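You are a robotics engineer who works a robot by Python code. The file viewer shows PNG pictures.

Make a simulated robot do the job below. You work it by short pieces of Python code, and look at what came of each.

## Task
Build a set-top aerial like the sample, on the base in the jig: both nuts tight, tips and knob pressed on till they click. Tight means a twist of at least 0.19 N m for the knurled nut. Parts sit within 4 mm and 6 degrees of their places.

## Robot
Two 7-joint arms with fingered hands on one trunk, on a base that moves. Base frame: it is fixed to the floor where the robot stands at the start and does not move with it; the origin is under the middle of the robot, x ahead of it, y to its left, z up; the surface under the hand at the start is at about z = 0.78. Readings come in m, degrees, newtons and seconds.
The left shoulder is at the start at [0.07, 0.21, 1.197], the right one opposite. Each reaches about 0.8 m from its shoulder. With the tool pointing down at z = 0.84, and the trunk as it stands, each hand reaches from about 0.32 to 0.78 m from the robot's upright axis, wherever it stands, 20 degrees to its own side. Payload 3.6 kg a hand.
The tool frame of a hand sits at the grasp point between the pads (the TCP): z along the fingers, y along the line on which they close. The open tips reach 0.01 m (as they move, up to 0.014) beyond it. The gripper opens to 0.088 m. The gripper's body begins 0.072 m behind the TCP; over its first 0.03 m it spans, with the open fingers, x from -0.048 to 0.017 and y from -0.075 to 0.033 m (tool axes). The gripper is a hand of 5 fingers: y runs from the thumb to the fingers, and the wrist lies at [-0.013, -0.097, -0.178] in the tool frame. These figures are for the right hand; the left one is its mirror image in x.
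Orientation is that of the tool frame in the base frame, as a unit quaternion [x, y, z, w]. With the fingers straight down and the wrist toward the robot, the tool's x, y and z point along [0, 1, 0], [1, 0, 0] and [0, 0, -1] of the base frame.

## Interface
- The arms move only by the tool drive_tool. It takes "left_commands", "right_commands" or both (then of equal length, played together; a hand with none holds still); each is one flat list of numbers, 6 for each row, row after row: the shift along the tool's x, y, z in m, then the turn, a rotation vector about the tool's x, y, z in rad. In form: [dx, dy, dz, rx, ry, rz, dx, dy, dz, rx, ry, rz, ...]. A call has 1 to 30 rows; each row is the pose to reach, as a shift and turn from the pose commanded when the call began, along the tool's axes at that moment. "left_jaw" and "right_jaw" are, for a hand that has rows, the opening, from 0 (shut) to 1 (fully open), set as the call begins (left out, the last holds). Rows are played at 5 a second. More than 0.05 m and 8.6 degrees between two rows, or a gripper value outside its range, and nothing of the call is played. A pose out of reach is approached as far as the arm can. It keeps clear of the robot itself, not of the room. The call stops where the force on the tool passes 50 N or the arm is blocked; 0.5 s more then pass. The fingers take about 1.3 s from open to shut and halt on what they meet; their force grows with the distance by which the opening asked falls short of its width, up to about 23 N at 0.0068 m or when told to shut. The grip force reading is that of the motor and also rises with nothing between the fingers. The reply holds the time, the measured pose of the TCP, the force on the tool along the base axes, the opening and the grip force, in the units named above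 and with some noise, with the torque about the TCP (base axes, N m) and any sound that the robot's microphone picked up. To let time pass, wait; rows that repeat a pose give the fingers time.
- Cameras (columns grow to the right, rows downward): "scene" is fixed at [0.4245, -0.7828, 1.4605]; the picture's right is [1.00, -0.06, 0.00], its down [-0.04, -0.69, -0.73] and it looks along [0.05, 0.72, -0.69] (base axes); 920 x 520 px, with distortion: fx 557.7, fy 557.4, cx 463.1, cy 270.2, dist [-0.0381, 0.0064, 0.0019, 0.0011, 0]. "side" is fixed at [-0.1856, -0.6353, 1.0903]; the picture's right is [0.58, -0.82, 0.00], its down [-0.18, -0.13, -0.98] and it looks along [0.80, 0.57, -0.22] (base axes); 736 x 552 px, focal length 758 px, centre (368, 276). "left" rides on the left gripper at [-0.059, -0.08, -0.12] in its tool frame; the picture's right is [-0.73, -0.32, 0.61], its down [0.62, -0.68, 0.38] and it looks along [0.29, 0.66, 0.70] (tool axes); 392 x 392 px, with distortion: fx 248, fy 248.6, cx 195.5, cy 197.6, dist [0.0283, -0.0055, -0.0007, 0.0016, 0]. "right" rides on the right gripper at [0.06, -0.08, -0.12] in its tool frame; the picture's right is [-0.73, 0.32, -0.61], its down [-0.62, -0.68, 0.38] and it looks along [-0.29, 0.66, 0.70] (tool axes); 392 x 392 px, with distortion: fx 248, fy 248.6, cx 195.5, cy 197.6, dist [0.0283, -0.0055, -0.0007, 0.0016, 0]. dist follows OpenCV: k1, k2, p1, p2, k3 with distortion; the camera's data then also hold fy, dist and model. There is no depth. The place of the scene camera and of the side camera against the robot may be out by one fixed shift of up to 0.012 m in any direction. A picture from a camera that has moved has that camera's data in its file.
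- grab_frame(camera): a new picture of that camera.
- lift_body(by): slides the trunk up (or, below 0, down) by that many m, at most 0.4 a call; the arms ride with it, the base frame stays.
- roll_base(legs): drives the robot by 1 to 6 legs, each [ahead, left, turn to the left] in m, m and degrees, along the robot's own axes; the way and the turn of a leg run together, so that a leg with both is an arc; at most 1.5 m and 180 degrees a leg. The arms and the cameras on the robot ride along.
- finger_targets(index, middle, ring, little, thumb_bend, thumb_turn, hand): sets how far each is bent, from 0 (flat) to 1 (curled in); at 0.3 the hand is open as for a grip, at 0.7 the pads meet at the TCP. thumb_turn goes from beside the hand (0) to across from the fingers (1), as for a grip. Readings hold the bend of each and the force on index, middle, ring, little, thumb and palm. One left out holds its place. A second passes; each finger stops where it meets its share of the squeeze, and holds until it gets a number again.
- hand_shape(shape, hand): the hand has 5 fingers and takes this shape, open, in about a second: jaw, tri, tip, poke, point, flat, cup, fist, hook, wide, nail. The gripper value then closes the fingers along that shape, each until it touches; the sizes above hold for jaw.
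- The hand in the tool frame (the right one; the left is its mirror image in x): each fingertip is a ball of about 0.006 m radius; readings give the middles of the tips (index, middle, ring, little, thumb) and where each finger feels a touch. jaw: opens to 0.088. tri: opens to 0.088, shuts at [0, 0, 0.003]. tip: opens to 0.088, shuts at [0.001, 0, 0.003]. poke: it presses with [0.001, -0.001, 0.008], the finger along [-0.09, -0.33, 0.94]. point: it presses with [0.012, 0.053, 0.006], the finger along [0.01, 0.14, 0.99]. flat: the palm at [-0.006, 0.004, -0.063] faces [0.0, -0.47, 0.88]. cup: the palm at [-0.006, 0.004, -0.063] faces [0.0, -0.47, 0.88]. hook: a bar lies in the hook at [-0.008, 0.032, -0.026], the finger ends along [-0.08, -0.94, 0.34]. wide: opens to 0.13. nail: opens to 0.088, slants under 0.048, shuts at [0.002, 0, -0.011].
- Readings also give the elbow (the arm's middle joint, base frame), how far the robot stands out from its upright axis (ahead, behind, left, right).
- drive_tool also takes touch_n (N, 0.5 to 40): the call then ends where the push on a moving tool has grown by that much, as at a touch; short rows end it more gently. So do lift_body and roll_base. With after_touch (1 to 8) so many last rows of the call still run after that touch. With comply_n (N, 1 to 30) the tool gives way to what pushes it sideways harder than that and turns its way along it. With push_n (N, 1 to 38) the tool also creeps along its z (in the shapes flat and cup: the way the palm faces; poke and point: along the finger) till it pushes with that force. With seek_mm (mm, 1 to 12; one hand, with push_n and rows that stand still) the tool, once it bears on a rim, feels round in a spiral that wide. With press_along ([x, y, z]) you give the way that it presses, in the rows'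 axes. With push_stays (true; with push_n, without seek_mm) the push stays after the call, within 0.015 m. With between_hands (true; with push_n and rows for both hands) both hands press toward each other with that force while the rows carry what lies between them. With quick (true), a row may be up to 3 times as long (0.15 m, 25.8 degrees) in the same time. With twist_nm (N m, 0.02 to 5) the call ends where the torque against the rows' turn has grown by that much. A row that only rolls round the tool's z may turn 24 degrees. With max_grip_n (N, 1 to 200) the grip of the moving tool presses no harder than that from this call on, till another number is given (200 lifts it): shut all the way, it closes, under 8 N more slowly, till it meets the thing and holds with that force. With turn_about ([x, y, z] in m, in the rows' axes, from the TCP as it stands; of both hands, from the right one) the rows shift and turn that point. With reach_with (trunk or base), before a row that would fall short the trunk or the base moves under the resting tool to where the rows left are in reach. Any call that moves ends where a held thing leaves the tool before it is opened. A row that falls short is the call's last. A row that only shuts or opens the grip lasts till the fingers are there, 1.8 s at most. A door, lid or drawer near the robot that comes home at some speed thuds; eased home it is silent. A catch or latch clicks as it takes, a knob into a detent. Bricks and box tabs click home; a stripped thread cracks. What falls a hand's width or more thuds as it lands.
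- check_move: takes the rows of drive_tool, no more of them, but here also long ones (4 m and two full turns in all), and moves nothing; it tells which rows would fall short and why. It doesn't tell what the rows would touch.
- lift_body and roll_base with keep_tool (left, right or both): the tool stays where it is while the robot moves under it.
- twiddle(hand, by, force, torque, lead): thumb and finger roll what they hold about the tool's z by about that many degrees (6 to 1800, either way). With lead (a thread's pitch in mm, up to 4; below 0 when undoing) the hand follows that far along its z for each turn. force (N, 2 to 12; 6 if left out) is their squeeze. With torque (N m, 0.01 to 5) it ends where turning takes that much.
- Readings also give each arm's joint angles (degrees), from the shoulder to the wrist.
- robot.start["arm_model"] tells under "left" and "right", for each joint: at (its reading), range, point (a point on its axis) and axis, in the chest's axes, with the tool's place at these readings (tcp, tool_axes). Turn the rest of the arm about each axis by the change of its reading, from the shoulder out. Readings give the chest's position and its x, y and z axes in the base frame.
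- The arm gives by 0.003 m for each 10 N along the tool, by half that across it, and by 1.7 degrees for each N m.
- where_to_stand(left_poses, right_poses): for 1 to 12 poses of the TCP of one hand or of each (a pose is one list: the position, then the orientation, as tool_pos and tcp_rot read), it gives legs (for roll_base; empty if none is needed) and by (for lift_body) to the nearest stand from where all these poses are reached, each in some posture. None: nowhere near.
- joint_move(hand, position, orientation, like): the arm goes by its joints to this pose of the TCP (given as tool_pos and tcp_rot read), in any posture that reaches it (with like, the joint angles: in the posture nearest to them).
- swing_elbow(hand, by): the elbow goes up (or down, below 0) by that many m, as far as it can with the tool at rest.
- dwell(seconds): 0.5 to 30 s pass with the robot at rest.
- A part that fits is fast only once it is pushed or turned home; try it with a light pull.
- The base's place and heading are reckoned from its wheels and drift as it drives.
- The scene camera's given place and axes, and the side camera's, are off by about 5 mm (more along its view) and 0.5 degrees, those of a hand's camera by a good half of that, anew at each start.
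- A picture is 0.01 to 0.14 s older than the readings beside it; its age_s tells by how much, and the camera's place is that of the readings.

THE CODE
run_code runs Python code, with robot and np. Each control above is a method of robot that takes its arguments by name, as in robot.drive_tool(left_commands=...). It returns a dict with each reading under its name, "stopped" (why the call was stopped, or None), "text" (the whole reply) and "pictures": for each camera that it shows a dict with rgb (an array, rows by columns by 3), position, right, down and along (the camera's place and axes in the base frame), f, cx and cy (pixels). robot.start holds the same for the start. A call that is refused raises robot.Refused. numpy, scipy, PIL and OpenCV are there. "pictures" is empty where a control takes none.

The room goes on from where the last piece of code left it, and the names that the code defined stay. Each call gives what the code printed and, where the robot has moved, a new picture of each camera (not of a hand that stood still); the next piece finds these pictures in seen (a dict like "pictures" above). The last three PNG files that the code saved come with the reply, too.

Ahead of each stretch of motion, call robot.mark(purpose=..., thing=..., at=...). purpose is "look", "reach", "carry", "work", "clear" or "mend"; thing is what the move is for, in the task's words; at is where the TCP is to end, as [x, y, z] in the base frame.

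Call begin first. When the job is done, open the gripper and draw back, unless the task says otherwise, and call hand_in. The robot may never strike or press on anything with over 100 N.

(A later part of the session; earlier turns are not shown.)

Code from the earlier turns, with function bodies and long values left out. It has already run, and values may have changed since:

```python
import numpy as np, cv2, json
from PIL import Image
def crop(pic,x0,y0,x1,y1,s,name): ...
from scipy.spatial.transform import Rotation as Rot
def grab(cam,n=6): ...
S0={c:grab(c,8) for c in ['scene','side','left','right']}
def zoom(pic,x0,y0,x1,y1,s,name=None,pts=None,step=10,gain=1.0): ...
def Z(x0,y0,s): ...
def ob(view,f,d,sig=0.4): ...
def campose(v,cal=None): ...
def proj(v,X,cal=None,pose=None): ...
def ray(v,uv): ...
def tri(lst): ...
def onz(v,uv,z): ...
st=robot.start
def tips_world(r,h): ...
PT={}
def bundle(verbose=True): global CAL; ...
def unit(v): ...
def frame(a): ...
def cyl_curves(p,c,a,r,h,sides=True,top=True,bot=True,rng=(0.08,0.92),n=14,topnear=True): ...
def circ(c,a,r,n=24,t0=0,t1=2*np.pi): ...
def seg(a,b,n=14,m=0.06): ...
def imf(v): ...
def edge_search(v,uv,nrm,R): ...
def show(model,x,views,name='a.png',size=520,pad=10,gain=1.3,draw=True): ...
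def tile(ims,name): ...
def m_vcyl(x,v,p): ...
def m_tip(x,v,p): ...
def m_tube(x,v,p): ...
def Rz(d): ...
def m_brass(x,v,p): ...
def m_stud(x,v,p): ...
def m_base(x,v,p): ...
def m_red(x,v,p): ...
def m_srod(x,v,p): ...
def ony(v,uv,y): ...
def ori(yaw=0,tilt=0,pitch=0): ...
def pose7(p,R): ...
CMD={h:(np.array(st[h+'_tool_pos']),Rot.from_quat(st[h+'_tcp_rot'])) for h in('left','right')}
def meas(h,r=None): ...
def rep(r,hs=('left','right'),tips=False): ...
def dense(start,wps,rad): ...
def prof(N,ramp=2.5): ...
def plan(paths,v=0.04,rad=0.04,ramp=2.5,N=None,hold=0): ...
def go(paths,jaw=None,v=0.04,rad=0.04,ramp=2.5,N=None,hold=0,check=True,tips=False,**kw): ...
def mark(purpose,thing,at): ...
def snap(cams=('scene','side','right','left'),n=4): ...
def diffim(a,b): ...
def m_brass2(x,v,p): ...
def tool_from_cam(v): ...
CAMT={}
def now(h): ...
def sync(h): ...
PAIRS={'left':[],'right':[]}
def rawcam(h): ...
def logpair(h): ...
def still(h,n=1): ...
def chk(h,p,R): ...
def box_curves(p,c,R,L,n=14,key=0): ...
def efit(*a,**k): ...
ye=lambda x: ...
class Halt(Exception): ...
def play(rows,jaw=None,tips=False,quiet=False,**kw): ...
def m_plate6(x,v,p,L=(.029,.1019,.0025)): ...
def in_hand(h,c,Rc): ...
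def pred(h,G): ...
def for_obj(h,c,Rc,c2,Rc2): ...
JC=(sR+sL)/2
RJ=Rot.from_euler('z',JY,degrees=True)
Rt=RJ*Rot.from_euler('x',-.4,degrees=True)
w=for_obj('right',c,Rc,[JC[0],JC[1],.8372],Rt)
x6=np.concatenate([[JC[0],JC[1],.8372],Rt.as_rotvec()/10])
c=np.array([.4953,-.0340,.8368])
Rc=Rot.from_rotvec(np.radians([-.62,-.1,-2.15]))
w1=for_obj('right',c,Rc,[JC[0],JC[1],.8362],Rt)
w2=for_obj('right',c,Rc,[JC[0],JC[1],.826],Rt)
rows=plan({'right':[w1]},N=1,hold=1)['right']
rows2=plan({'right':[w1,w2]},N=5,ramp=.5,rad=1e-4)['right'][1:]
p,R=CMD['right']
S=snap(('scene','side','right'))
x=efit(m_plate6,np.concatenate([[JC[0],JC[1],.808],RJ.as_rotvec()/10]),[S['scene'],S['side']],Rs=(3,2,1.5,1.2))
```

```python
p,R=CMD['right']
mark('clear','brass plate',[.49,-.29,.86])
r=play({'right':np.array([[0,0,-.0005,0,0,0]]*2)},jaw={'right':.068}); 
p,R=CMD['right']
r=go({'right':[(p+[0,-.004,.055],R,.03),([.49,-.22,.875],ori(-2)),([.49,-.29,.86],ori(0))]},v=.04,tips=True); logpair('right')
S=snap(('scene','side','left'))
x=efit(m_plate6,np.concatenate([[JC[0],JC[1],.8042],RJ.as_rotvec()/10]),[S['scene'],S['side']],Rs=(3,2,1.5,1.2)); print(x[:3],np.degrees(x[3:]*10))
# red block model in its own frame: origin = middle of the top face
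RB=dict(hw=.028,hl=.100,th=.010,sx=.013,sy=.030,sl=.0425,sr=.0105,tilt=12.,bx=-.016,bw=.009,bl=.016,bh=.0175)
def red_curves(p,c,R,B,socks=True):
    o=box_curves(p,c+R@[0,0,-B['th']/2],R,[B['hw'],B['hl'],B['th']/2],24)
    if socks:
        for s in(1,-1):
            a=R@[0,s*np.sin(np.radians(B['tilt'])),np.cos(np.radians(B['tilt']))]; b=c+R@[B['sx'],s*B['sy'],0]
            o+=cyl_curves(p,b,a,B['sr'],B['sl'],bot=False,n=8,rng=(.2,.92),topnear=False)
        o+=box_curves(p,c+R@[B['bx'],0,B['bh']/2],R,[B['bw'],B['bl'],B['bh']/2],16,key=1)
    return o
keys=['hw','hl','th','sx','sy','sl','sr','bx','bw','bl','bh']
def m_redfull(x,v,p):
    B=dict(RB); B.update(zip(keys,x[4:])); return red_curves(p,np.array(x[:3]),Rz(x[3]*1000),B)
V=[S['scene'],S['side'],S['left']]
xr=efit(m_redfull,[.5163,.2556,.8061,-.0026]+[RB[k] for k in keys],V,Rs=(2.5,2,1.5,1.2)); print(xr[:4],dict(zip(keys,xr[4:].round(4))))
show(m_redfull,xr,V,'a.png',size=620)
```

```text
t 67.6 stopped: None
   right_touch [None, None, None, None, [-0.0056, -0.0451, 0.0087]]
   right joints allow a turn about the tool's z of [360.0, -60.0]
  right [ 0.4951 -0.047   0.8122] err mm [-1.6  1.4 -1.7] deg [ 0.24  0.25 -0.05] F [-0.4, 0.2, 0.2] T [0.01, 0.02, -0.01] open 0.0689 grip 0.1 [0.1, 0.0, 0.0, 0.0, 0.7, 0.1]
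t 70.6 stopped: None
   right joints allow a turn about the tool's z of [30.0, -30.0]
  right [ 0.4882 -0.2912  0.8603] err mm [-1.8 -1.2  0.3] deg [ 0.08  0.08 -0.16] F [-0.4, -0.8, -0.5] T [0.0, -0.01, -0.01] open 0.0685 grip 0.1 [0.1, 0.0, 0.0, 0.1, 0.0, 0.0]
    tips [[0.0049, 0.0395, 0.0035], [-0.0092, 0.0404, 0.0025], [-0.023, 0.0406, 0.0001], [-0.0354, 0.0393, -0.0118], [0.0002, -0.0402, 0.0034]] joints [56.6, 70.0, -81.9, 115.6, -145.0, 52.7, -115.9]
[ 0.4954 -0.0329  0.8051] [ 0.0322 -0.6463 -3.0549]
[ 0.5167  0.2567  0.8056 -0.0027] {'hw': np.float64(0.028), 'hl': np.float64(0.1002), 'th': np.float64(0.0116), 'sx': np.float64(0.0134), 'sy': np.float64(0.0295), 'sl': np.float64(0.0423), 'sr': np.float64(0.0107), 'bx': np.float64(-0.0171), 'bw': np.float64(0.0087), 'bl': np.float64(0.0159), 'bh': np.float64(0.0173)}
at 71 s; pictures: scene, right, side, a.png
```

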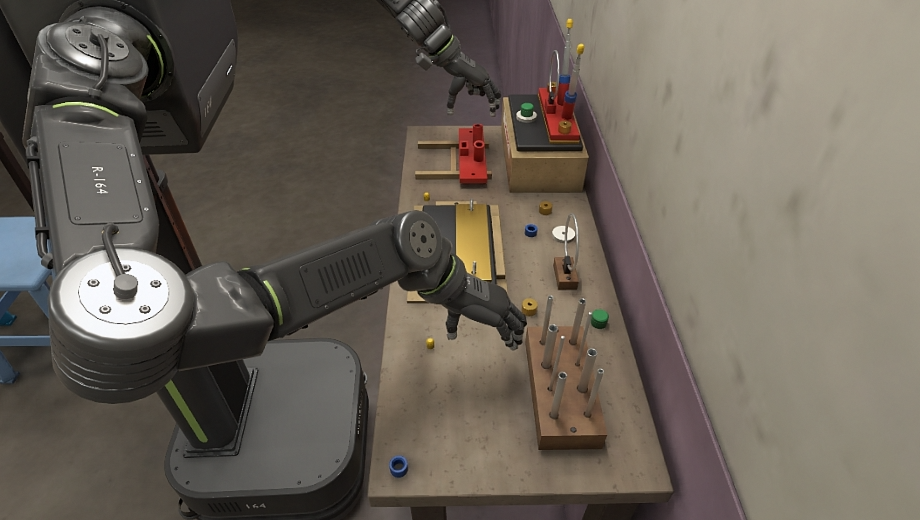

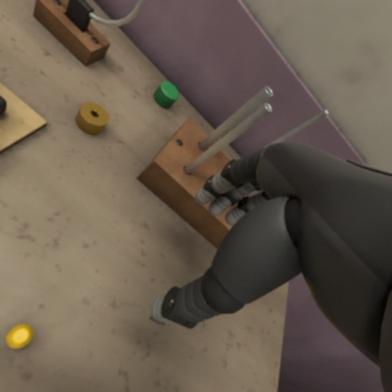

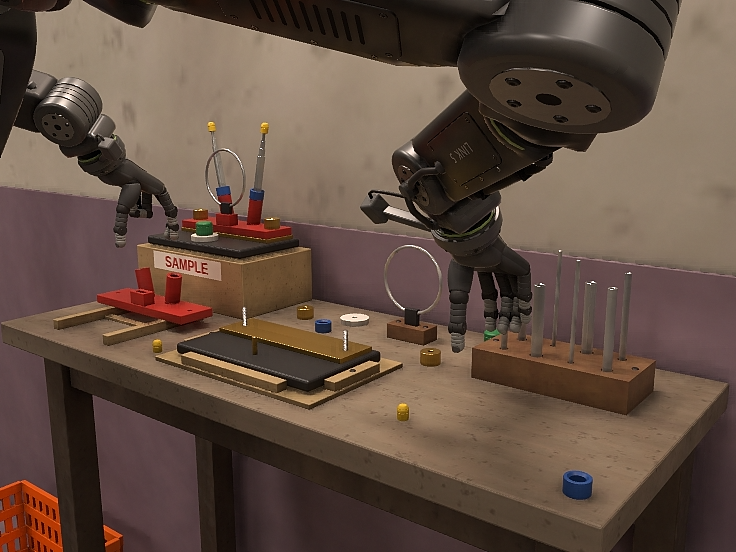

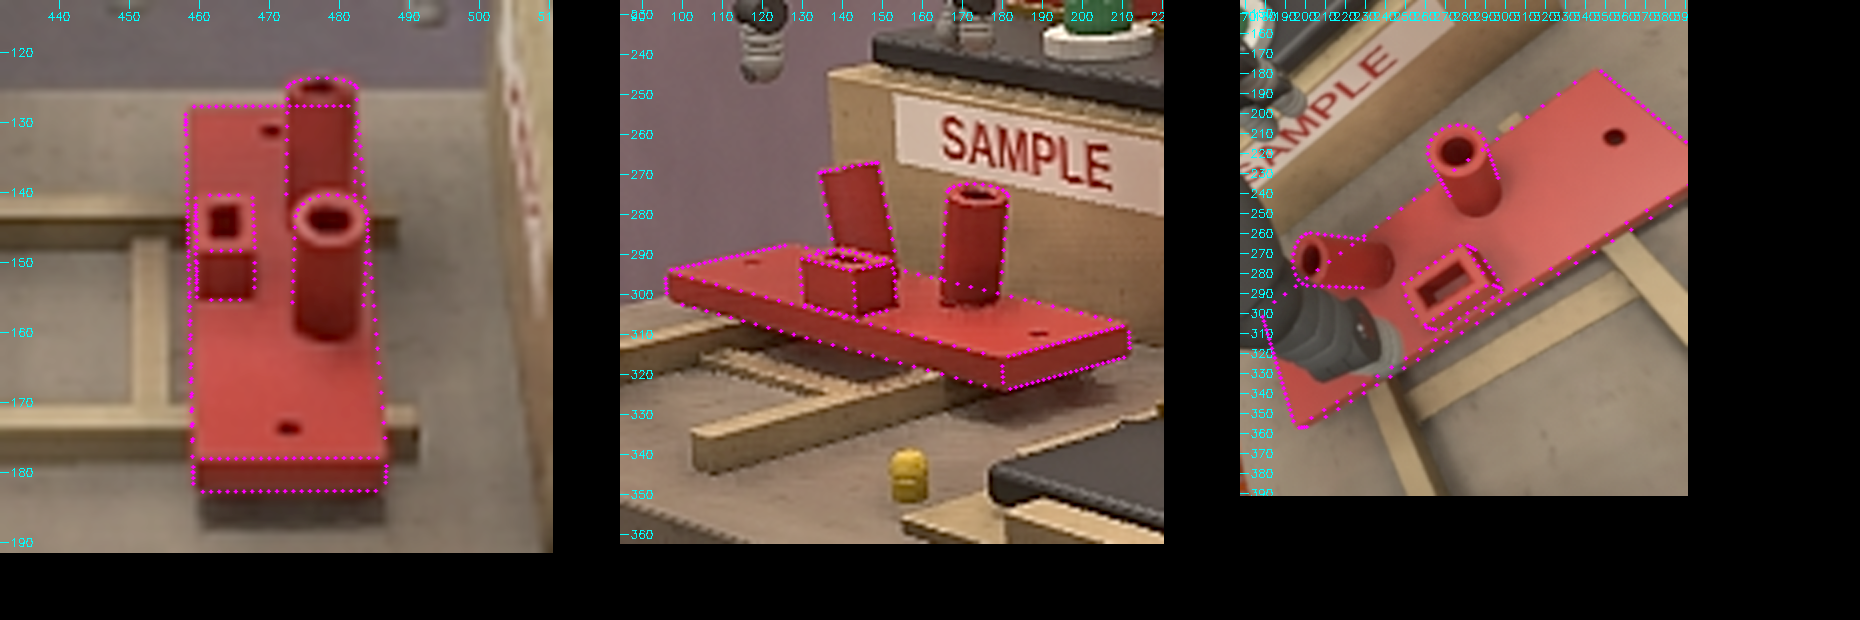

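```python
RB.update(zip(keys,xr[4:])); RB['th']=.011
RR=Rot.from_quat(st['right_tcp_rot']); pR=np.array(st['right_tool_pos'])
# model grid in the tool frame drawn on the start picture, in the little finger's plane
G=np.array([[-.037,y,z] for y in np.arange(-.02,.061,.01) for z in np.arange(-.08,.001,.01)])
U=proj(S0['scene'],pR+RR.apply(G))
z=zoom(S0['scene'],430,130,530,240,10,pts=U,gain=1.7)
for g,u in zip(G,U):
    if abs(g[2]+.04)<1e-6 or abs(g[1]-.02)<1e-6: cv2.putText(z,'%d,%d'%(round(g[1]*1000),round(g[2]*1000)),(int((u[0]-430)*10)+8,int((u[1]-130)*10)),0,.4,(255,255,0),1)
Image.fromarray(z).save('a.png')
S=snap(('scene','side'))
zoom(S['side'],430,230,550,365,8,'b.png',gain=1.7)
```

```text
at 71 s; pictures: a.png, b.png
```

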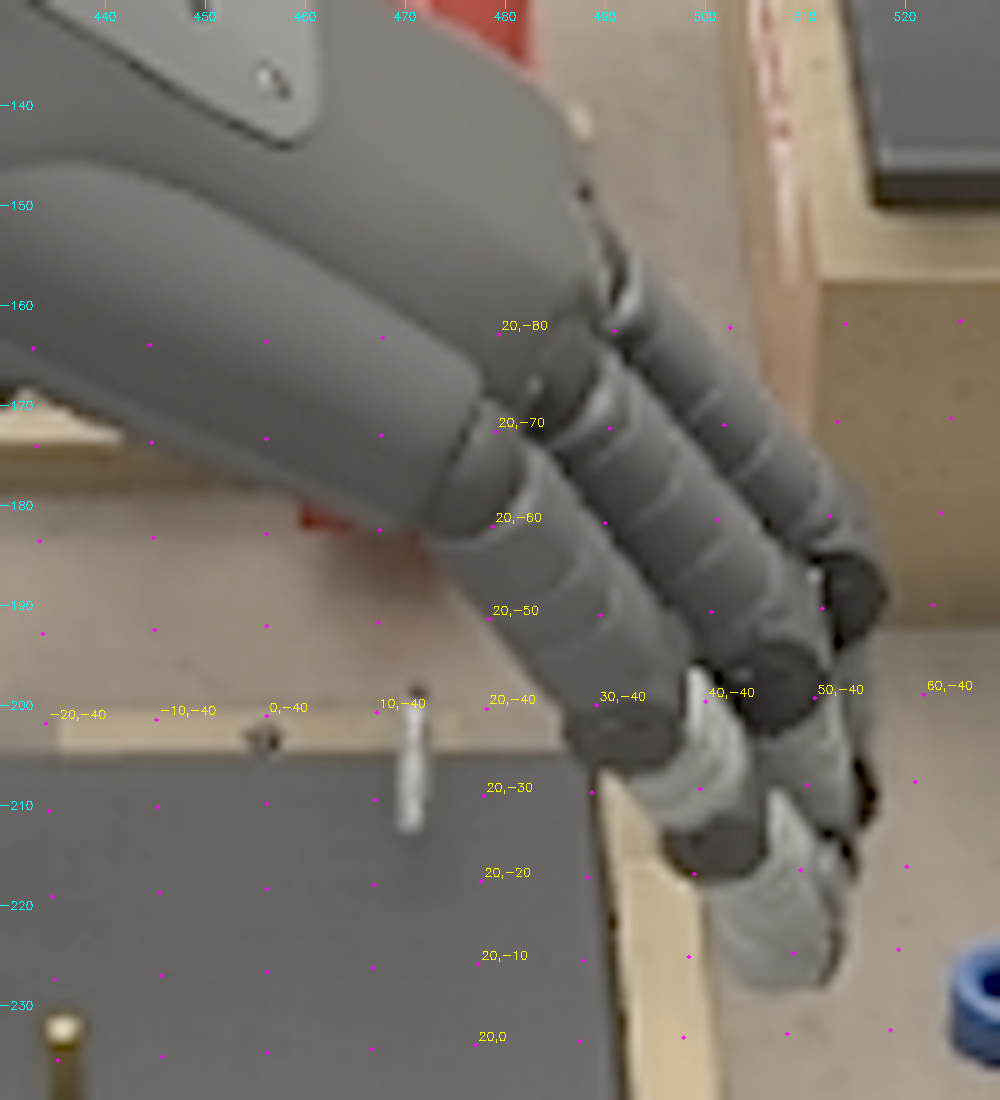

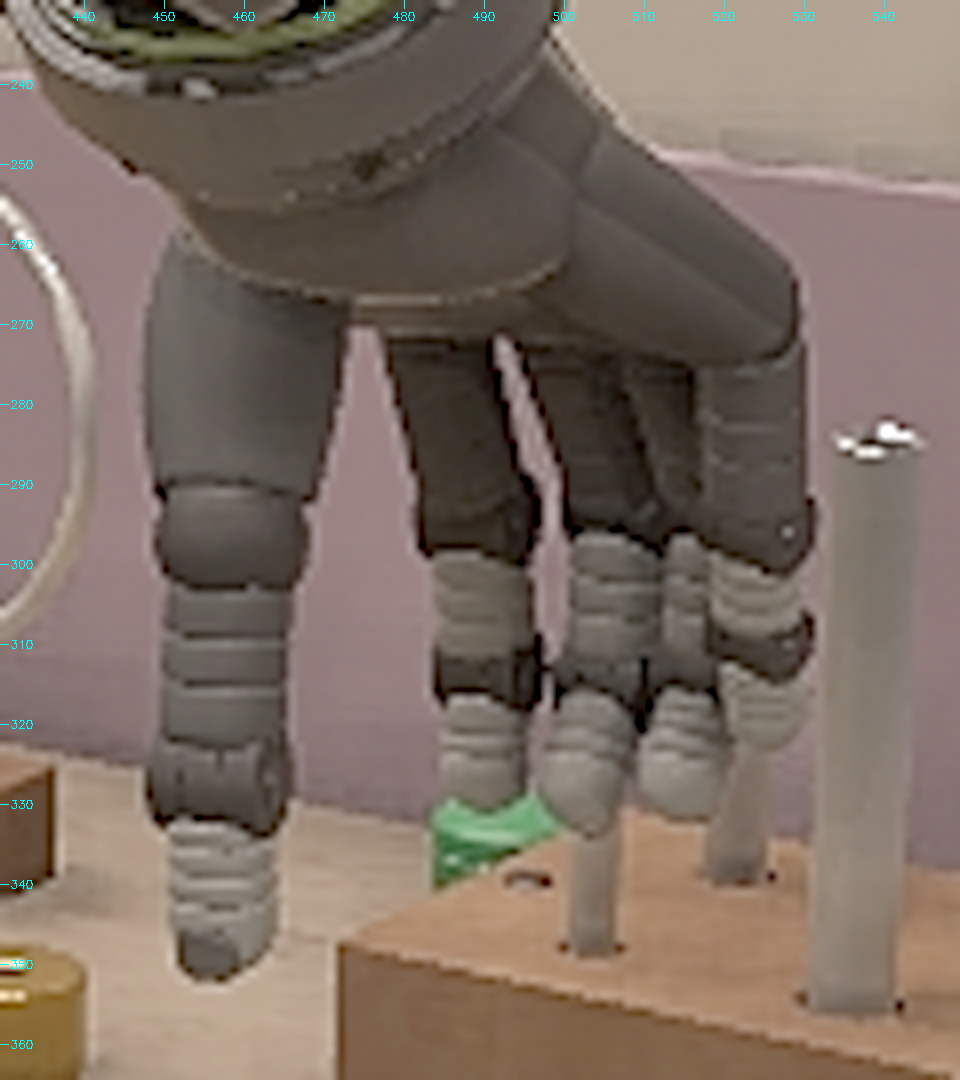

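```python
def gridpic(v,h,xs,box,s=10):
    p,R=meas(h); G=np.array([[xs,y,z] for y in np.arange(-.02,.061,.01) for z in np.arange(-.08,.001,.01)]); U=proj(v,p+R.apply(G))
    z=zoom(v,*box,s,pts=U,gain=1.7)
    for g,u in zip(G,U):
        if abs(g[2]+.04)<1e-6 or abs(g[1]-.02)<1e-6: cv2.putText(z,'%d,%d'%(round(g[1]*1000),round(g[2]*1000)),(int((u[0]-box[0])*s)+8,int((u[1]-box[1])*s)),0,.4,(255,255,0),1)
    return z
Image.fromarray(gridpic(S['scene'],'right',-.037,(465,285,540,360),14)).save('a.png')
Image.fromarray(gridpic(S['scene'],'left',-.012,(450,60,510,120),18)).save('b.png')
```

```text
at 71 s; pictures: a.png, b.png
```

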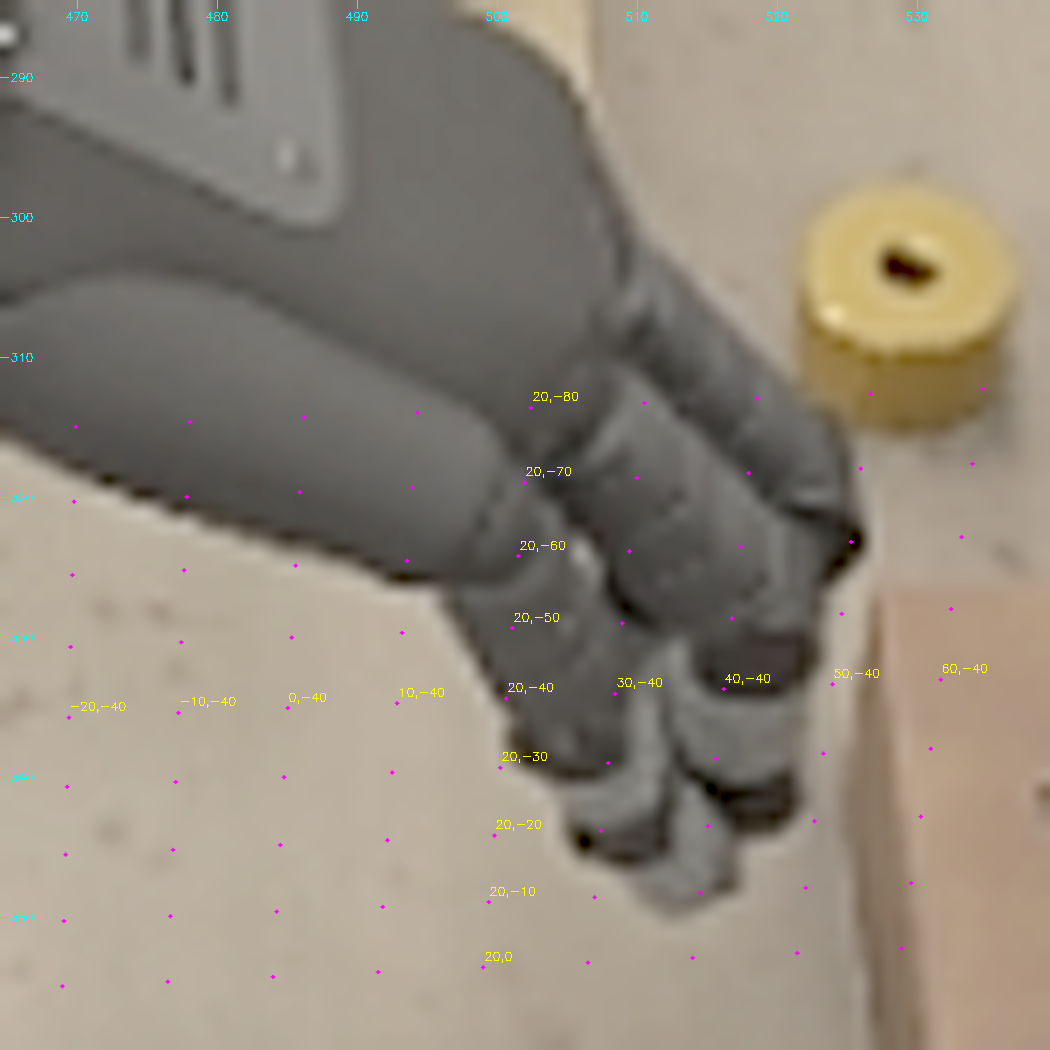

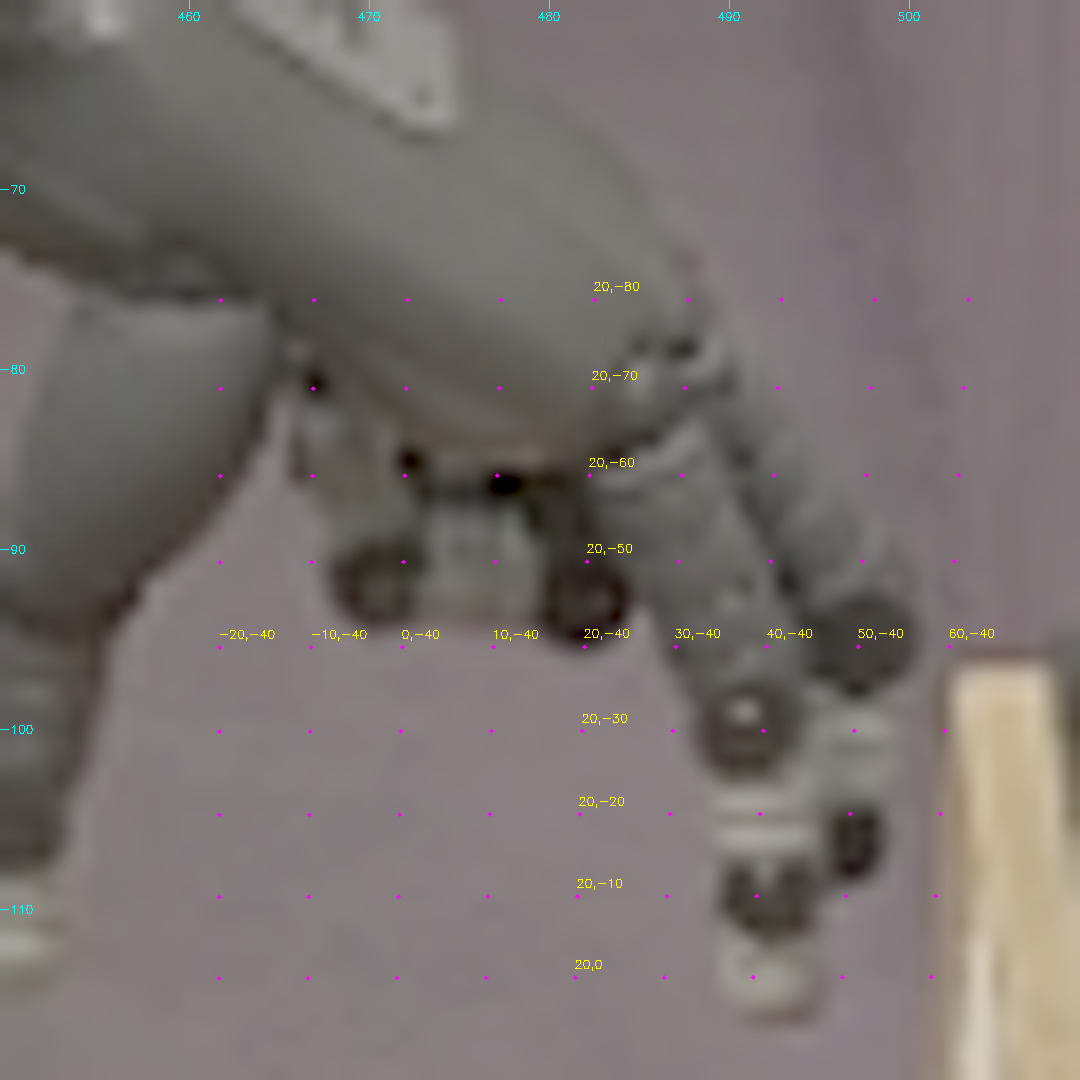

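```python
for h in('right',):
    t=np.array([a for a,b in PAIRS[h]]); print(h,len(t),t.mean(0),t.std(0))
    A=np.mean([b for a,b in PAIRS[h]],0); U_,_,Vt=np.linalg.svd(A); print(np.degrees(Rot.from_matrix((U_@Vt).T@CAMT[h][1]).as_rotvec()))
    CAMT[h]=(t.mean(0),U_@Vt)
CAMT['left']=(np.array([-.059,-.0803,-.1203]),CAMT['left'][1])
rc=np.array([.5165,.2563,.8058]); ry=-2.68
g=rc+Rz(ry)@[0,-.018,0]; g[2]=.805
mark('reach','red block',g)
rep(robot.hand_shape(shape='jaw',hand='left'),['left'],True); logpair('left')
CMD['left']=meas('left')
r=go({'left':[([g[0],g[1],.87],ori(ry)),([g[0],g[1],.825],ori(ry))]},jaw={'left':.072},v=.025,rad=.015,tips=True); logpair('left')
print(now('left')[0])
S=snap(('scene','side','left'))
def m_red6(x,v,p): return red_curves(p,np.array(x[:3]),Rot.from_rotvec(np.array(x[3:6])*10).as_matrix(),RB)
x0=np.concatenate([rc,[0,0,np.radians(ry)/10]])
for vs in ([S['scene'],S['side']],[S['left']]):
    x=efit(m_red6,x0,vs,Rs=(3,2,1.5,1.2),prior=[.01,.01,.0005,.0001,.0001,.01]); print(x[:3],np.degrees(x[3:]*10))
```

```text
right 29 [ 0.0602 -0.0796 -0.1193] [0.0008 0.0008 0.001 ]
[ 0.0247 -0.1684  0.0029]
t 71.5 stopped: None
  left [0.5149 0.256  0.9015] err mm [-1.6 -0.   1.5] deg [-0.   -0.16 -0.16] F [-0.5, -0.5, -0.1] T [-0.01, 0.01, 0.02] open 0.0875 grip 0.1 [0.1, 0.1, 0.0, 0.0, 0.0, 0.0]
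    tips [[-0.0045, 0.0492, 0.0016], [0.0089, 0.05, 0.0037], [0.0229, 0.0412, 0.0027], [0.0364, 0.04, -0.0132], [-0.0006, -0.0501, 0.0013]] joints [83.2, 64.9, -104.3, 115.1, 42.7, -52.1, 66.3]
t 73.4 stopped: None
   left joints allow a turn about the tool's z of [30.0, -130.0]
  left [0.516  0.2396 0.8246] err mm [ 0.3  1.3 -0.4] deg [ 0.08 -0.24  0.09] F [0.0, -0.9, -0.8] T [0.0, -0.03, 0.03] open 0.0759 grip 10.3 [0.0, 0.1, 0.0, 0.1, 0.0, 0.1]
    tips [[-0.0037, 0.0392, 0.0049], [0.0096, 0.0406, 0.0042], [0.0228, 0.0433, -0.0005], [0.0351, 0.0404, -0.0116], [0.0002, -0.0429, 0.0029]] joints [72.1, 58.0, -104.4, 107.8, 30.3, -48.3, 75.5]
[0.5153 0.2382 0.8238]
[0.5167 0.2563 0.8057] [ 0.0851 -0.1943 -2.6344]
[0.5168 0.2547 0.8054] [ 0.1233  0.0348 -2.7028]
at 73 s; pictures: scene, left, side
```

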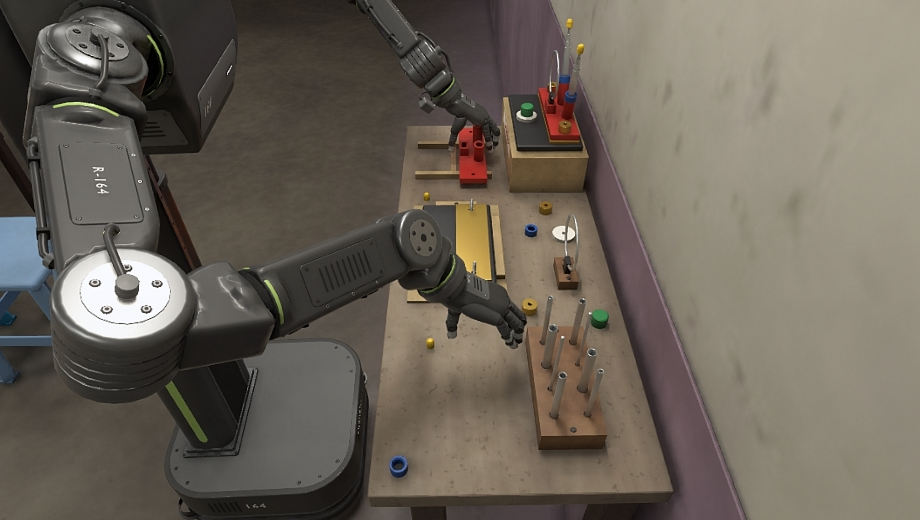

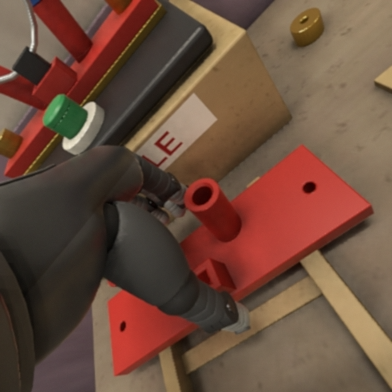

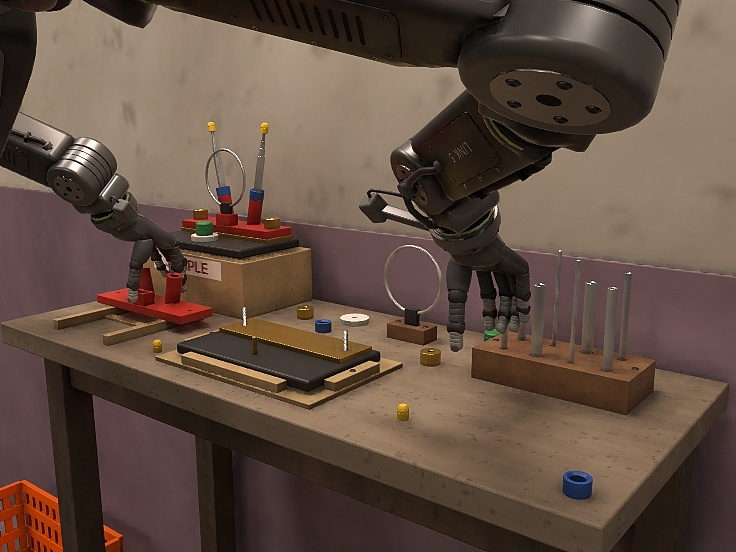

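```python
r=go({'left':[([g[0]+.0004,g[1]-.0005,.8055],ori(ry))]},jaw={'left':.070},N=5,ramp=1.5,touch_n=4,tips=True); logpair('left')
if not r['stopped']:
    r=play(still('left',5),jaw={'left':0.0},max_grip_n=16,tips=True); logpair('left')
```

```text
t 74.9 stopped: None
   left joints allow a turn about the tool's z of [30.0, -130.0]
  left [0.5169 0.2383 0.8057] err mm [0.8 0.5 0.2] deg [ 0.08 -0.24 -0.07] F [0.1, -1.0, 0.4] T [0.0, 0.03, -0.04] open 0.0706 grip 0.0 [0.0, 0.0, 0.0, 0.0, 0.0, 0.1]
    tips [[-0.0049, 0.041, 0.0036], [0.0096, 0.0406, 0.0042], [0.0223, 0.0406, -0.0002], [0.0366, 0.0417, -0.013], [0.0001, -0.0425, 0.0028]] joints [70.5, 56.1, -105.6, 104.9, 27.7, -46.4, 77.8]
t 76.7 stopped: None
   left_mean force [0.14, 0.02, 0.02]
   left_touch [[-0.0051, 0.0271, 0.0047], [0.0086, 0.0254, 0.0035], [0.023, 0.0256, -0.0006], None, [-0.0004, -0.0295, 0.0029]]
   right_mean force [0.12, -0.11, 0.01]
   left joints allow a turn about the tool's z of [30.0, -130.0]
  left [0.5167 0.2386 0.8054] err mm [ 0.6  0.8 -0.1] deg [ 0.08 -0.24  0.09] F [-0.9, 0.2, -0.5] T [0.02, 0.0, 0.01] open 0.0506 grip 16.0 [8.4, 4.6, 1.9, 0.0, 14.9, 0.1]
    tips [[-0.0049, 0.03, 0.0034], [0.0097, 0.0295, 0.0025], [0.023, 0.03, -0.0005], [0.0352, 0.0267, -0.0097], [-0.0008, -0.0329, 0.0042]] joints [70.5, 56.2, -105.6, 104.9, 27.6, -46.4, 77.7]
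at 77 s; pictures: scene, left, side
```

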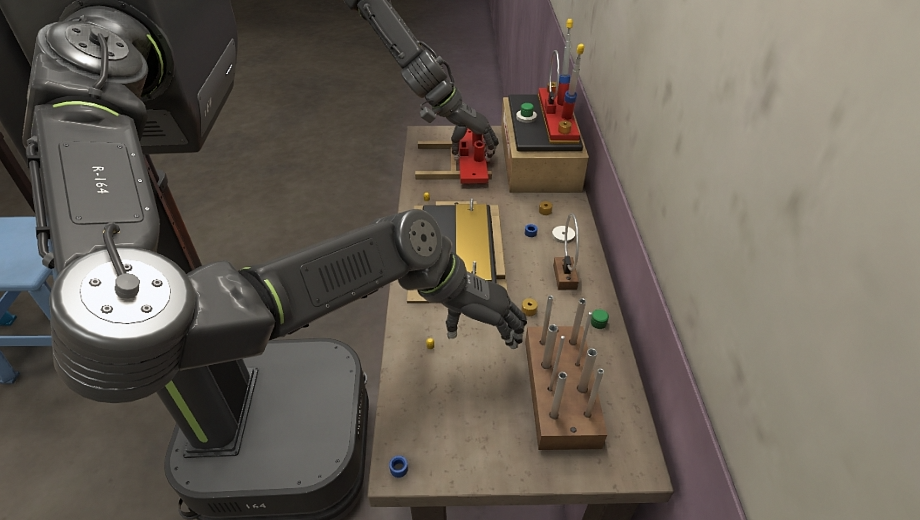

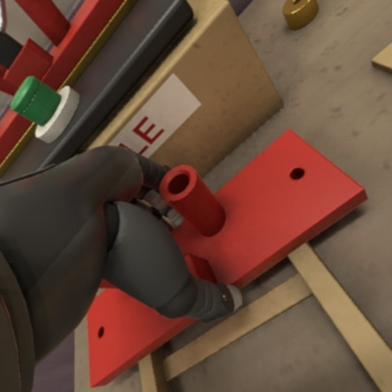

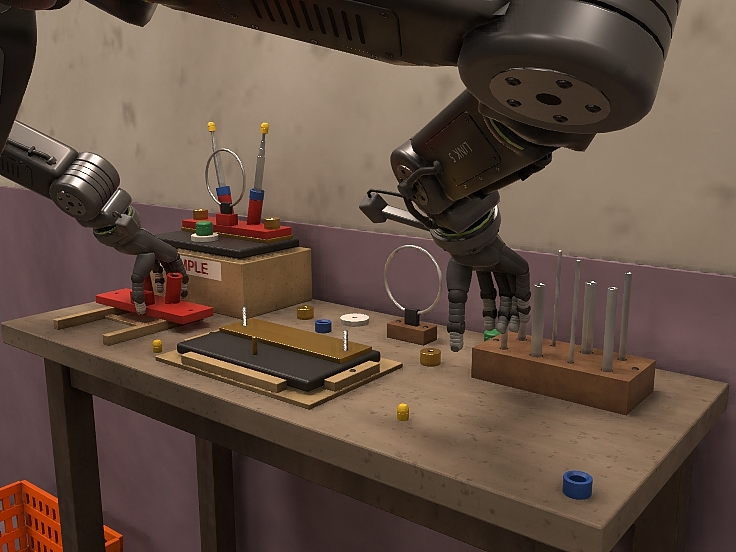

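```python
S=snap(('scene','side','left'))
x=efit(m_red6,x0,list(S.values()),Rs=(3,2,1.5,1.2)); print(x[:3],np.degrees(x[3:]*10))
c,Rc=x[:3],Rot.from_rotvec(x[3:]*10)
w0=for_obj('left',c,Rc,c+[-.002,-.005,.05],Rc); w1=for_obj('left',c,Rc,[JC[0],JC[1],.864],RJ); w2=for_obj('left',c,Rc,[JC[0],JC[1],.8525],RJ)
mark('carry','red block',w2[0])
r=go({'left':[w0+(.03,),w1+(.015,),w2]},v=.032,ramp=3.5,tips=True); logpair('left')
S=snap(('scene','side','left'))
def holes(x,th):
    R_=Rot.from_rotvec(x[3:]*10)
    print(x[:3],np.degrees(x[3:]*10),'holes-studs',((x[:3]+R_.apply([0,-.0848,-th])-PT['studR_top'])*1000).round(1),((x[:3]+R_.apply([0,.0848,-th])-PT['studL_top'])*1000).round(1))
x0=np.concatenate([[JC[0],JC[1],.8525],RJ.as_rotvec()/10])
x=efit(m_red6,x0,[S['scene'],S['side']],Rs=(5,3,2,1.5,1.2)); holes(x,.011)
x=efit(m_red6,x,list(S.values()),Rs=(3,2,1.5,1.2)); holes(x,.011)
show(m_red6,x,list(S.values()),'a.png',size=620)
```

```text
[0.5161 0.2559 0.8057] [ 0.046  -0.1537 -1.2645]
t 80.8 stopped: None
   left_touch [[-0.0051, 0.0252, 0.0037], [0.0082, 0.0255, 0.0026], [0.0236, 0.0264, 0.0008], None, [0.0, -0.0297, 0.0017]]
   left joints allow a turn about the tool's z of [60.0, -70.0]
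  left [ 0.4957 -0.0492  0.8522] err mm [ 0.4  1.8 -0.1] deg [-0.04 -0.07 -0.34] F [0.1, 0.0, -1.0] T [-0.06, -0.04, 0.01] open 0.0485 grip 16.2 [8.7, 4.6, 2.4, 0.1, 15.5, 0.1]
    tips [[-0.0048, 0.0291, 0.0034], [0.0091, 0.0296, 0.0032], [0.023, 0.03, -0.0005], [0.036, 0.0257, -0.0104], [-0.0001, -0.0341, 0.0025]] joints [81.0, 11.4, -110.2, 98.0, 38.2, -71.6, 99.6]
[ 0.494  -0.0315  0.853 ] [-1.6405 -0.092  -3.7165] holes-studs [-3.4  1.3 12.9] [-0.4  1.1  8.2]
[ 0.4939 -0.0322  0.8531] [-1.8191 -0.2165 -3.7549] holes-studs [-3.5  0.6 13.3] [-0.4  0.3  8. ]
at 81 s; pictures: scene, left, side, a.png
```

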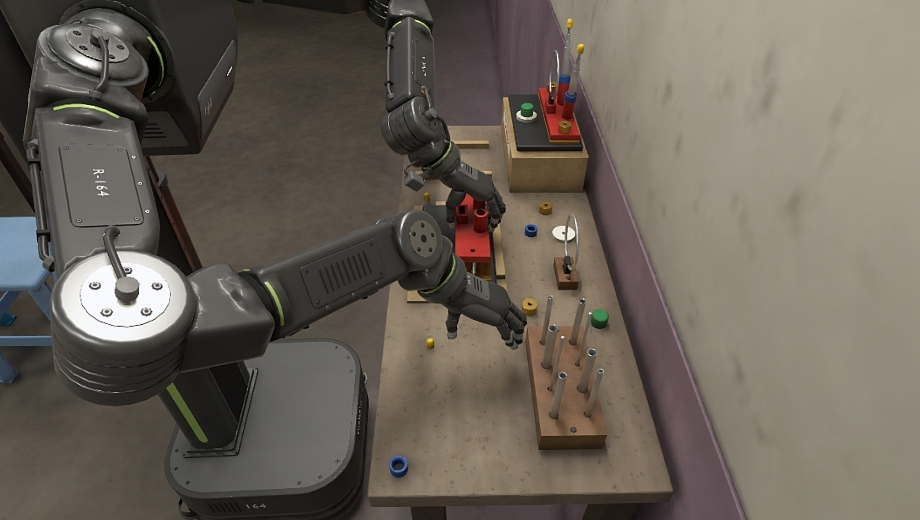

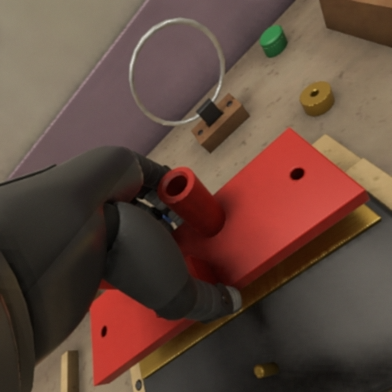

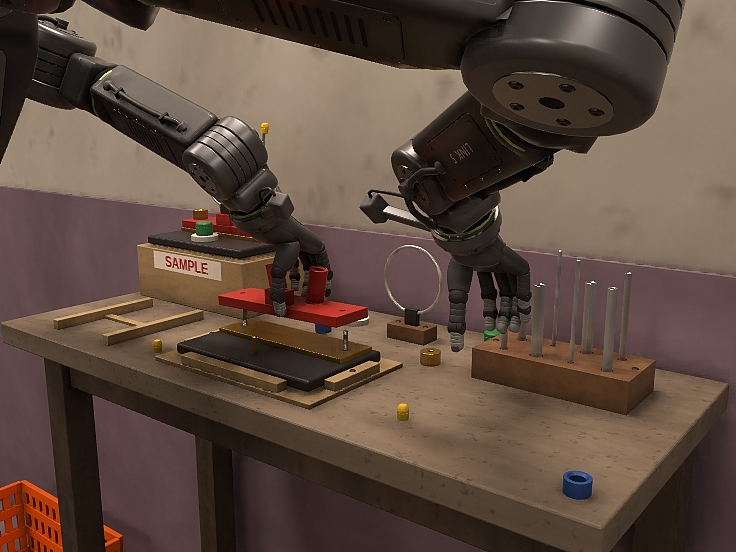

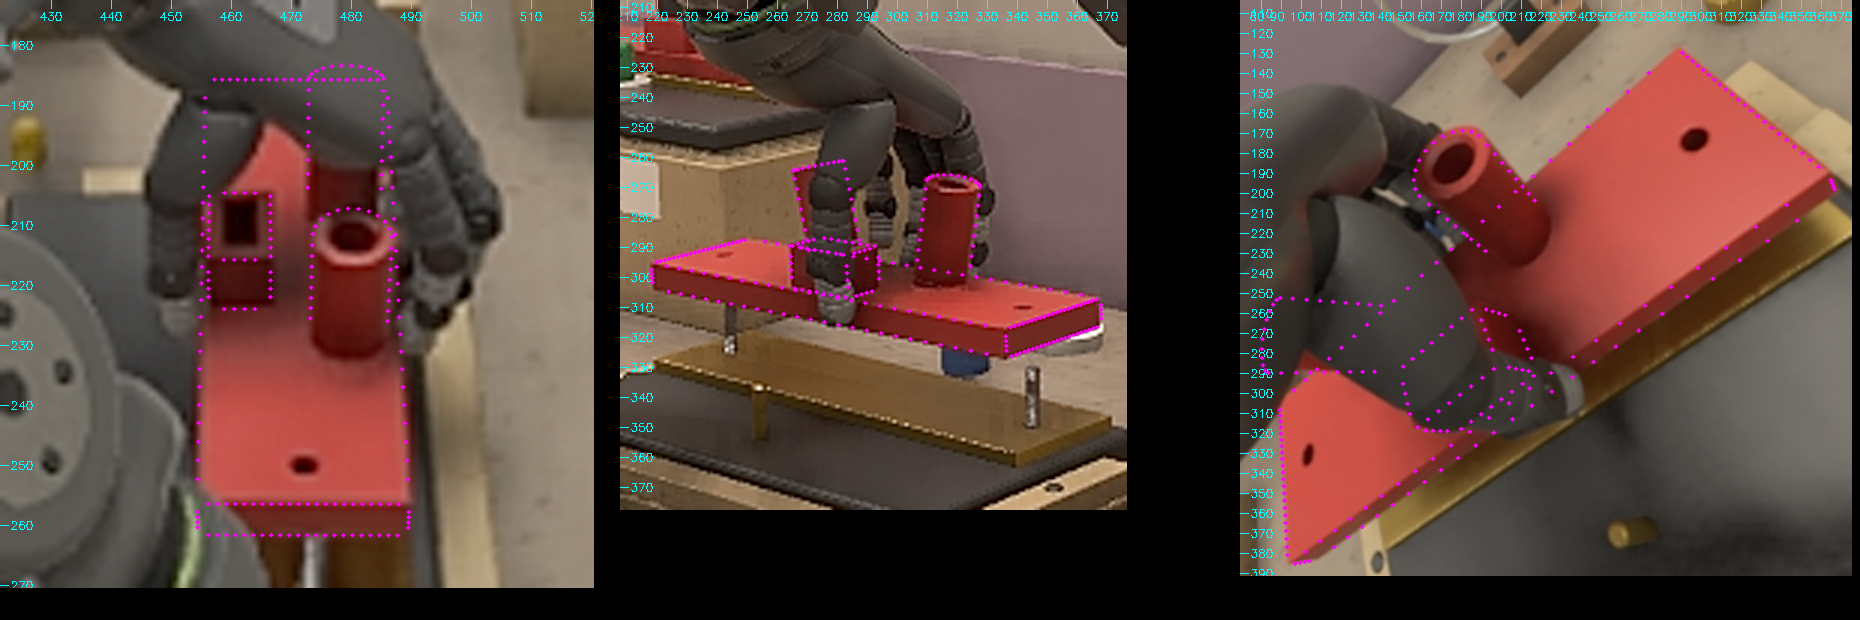

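```python
c=np.array([.494,-.0317,.853]); Rc=Rot.from_rotvec(np.radians([-1.7,-.1,-3.73]))
w=for_obj('left',c,Rc,[JC[0],JC[1],.8455],RJ)
r=go({'left':[w]},N=3,ramp=.5); logpair('left')
S=snap(('scene','side','left'))
x0=np.concatenate([[JC[0],JC[1],.8455],RJ.as_rotvec()/10])
x=efit(m_red6,x0,[S['scene'],S['side']],Rs=(3,2,1.5,1.2)); holes(x,.011)
x2=efit(m_red6,x,list(S.values()),Rs=(3,2,1.5,1.2)); holes(x2,.011)
```

```text
t 81.9 stopped: None
   left_touch [[-0.0046, 0.0253, 0.0029], [0.0086, 0.026, 0.0032], [0.0233, 0.0258, -0.0006], None, [-0.0003, -0.0302, 0.0016]]
   left joints allow a turn about the tool's z of [60.0, -70.0]
  left [ 0.4982 -0.051   0.8453] err mm [0.8 1.2 1. ] deg [-0.11  0.13  0.1 ] F [0.2, -0.8, -1.1] T [0.0, -0.04, -0.03] open 0.0485 grip 15.7 [8.6, 4.7, 2.3, 0.1, 15.5, 0.0]
[ 0.4964 -0.0316  0.8454] [ 0.1093  0.2025 -2.4123] holes-studs [0.9 1.3 2.7] [0.  1.4 3.1]
[ 0.4959 -0.0317  0.8453] [ 0.0794  0.3296 -2.3028] holes-studs [0.5 1.2 2.7] [-0.6  1.3  3. ]
at 82 s; pictures: scene, left, side
```

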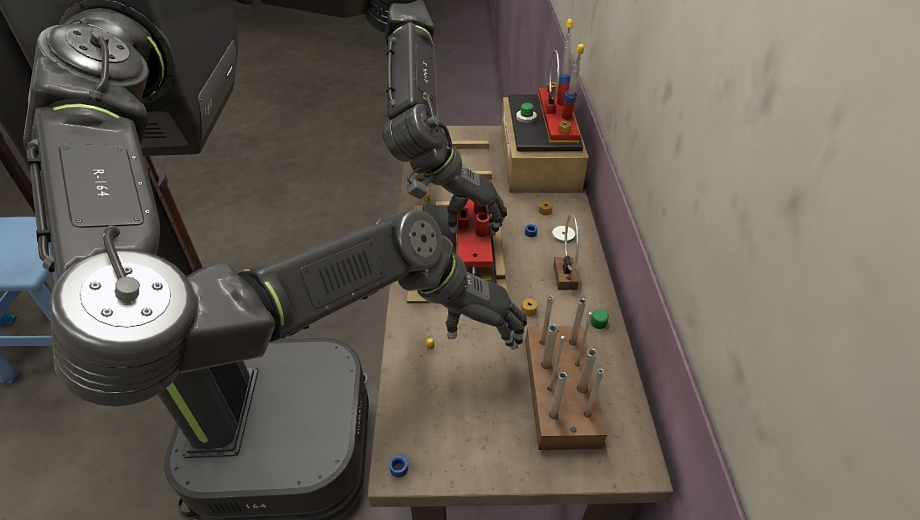

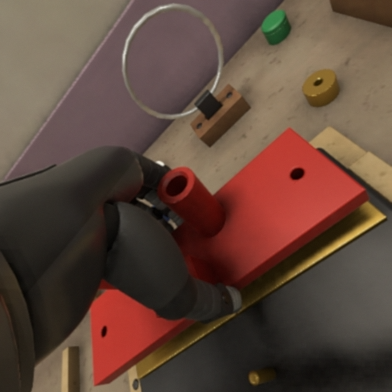

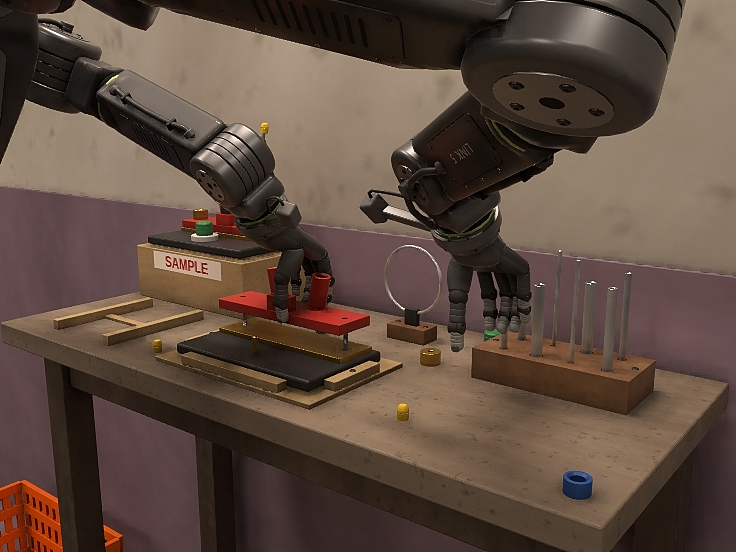

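```python
c=np.array([.4962,-.0316,.8454]); Rc=Rot.from_rotvec(np.radians([.1,.2,-2.38]))
w1=for_obj('left',c,Rc,[JC[0],JC[1]-.0001,.8448],RJ); w2=for_obj('left',c,Rc,[JC[0],JC[1]-.0001,.8155],RJ)
rows=plan({'left':[w1]},N=1,hold=1)['left']; u=np.array([.08,.17,.28,.42,.57,.72,.85,.94,1.])[:,None]
rows2=plan({'left':[w2]},N=1)['left']
mark('carry','red block',w2[0])
r=play({'left':np.vstack([rows,rows[-1]+(rows2[-1]-rows[-1])*u])},touch_n=5,tips=True); logpair('left')
S=snap(('scene','side','left'))
x0=np.concatenate([[JC[0],JC[1],meas('left')[0][2]],RJ.as_rotvec()/10])
x=efit(m_red6,x0,[S['scene'],S['side']],Rs=(4,3,2,1.5,1.2)); holes(x,.011)
zoom(S['side'],210,260,380,365,7,'b.png',gain=1.4)
```

```text
t 84.2 stopped: stopped in row 9 (left hand): the force on the tool changed by as much as was asked; the commanded pose now lies on the row's line, as far along as the tool got
   left_touch [[-0.0053, 0.0259, 0.0032], [0.0096, 0.0259, 0.004], [0.0234, 0.0261, 0.0003], None, [-0.0003, -0.0302, 0.0029]]
   left joints allow a turn about the tool's z of [60.0, -70.0]
   stopped in row 9 (left hand) the force on the tool changed by as much as was asked; the commanded pose now lies on the row's line, as far along as the tool got
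  left [ 0.4962 -0.0521  0.8305] err mm [-0.7  1.6 16.1] deg [ 0.15  0.01 -0.07] F [-0.2, 0.7, -1.3] T [-0.02, 0.0, -0.02] open 0.0499 grip 16.5 [8.8, 4.8, 1.9, 0.0, 15.5, 0.0]
    tips [[-0.0048, 0.0291, 0.0034], [0.0093, 0.0301, 0.0035], [0.023, 0.03, -0.0005], [0.036, 0.0257, -0.0104], [-0.0004, -0.0346, 0.0027]] joints [78.1, 8.9, -111.1, 93.7, 36.3, -72.0, 99.5]
[ 0.496  -0.0337  0.8304] [ 1.4635 -0.986  -2.6426] holes-studs [  0.5  -0.4 -14.3] [ 0.3 -0.5 -9.8]
at 84 s; pictures: scene, left, side, b.png
```

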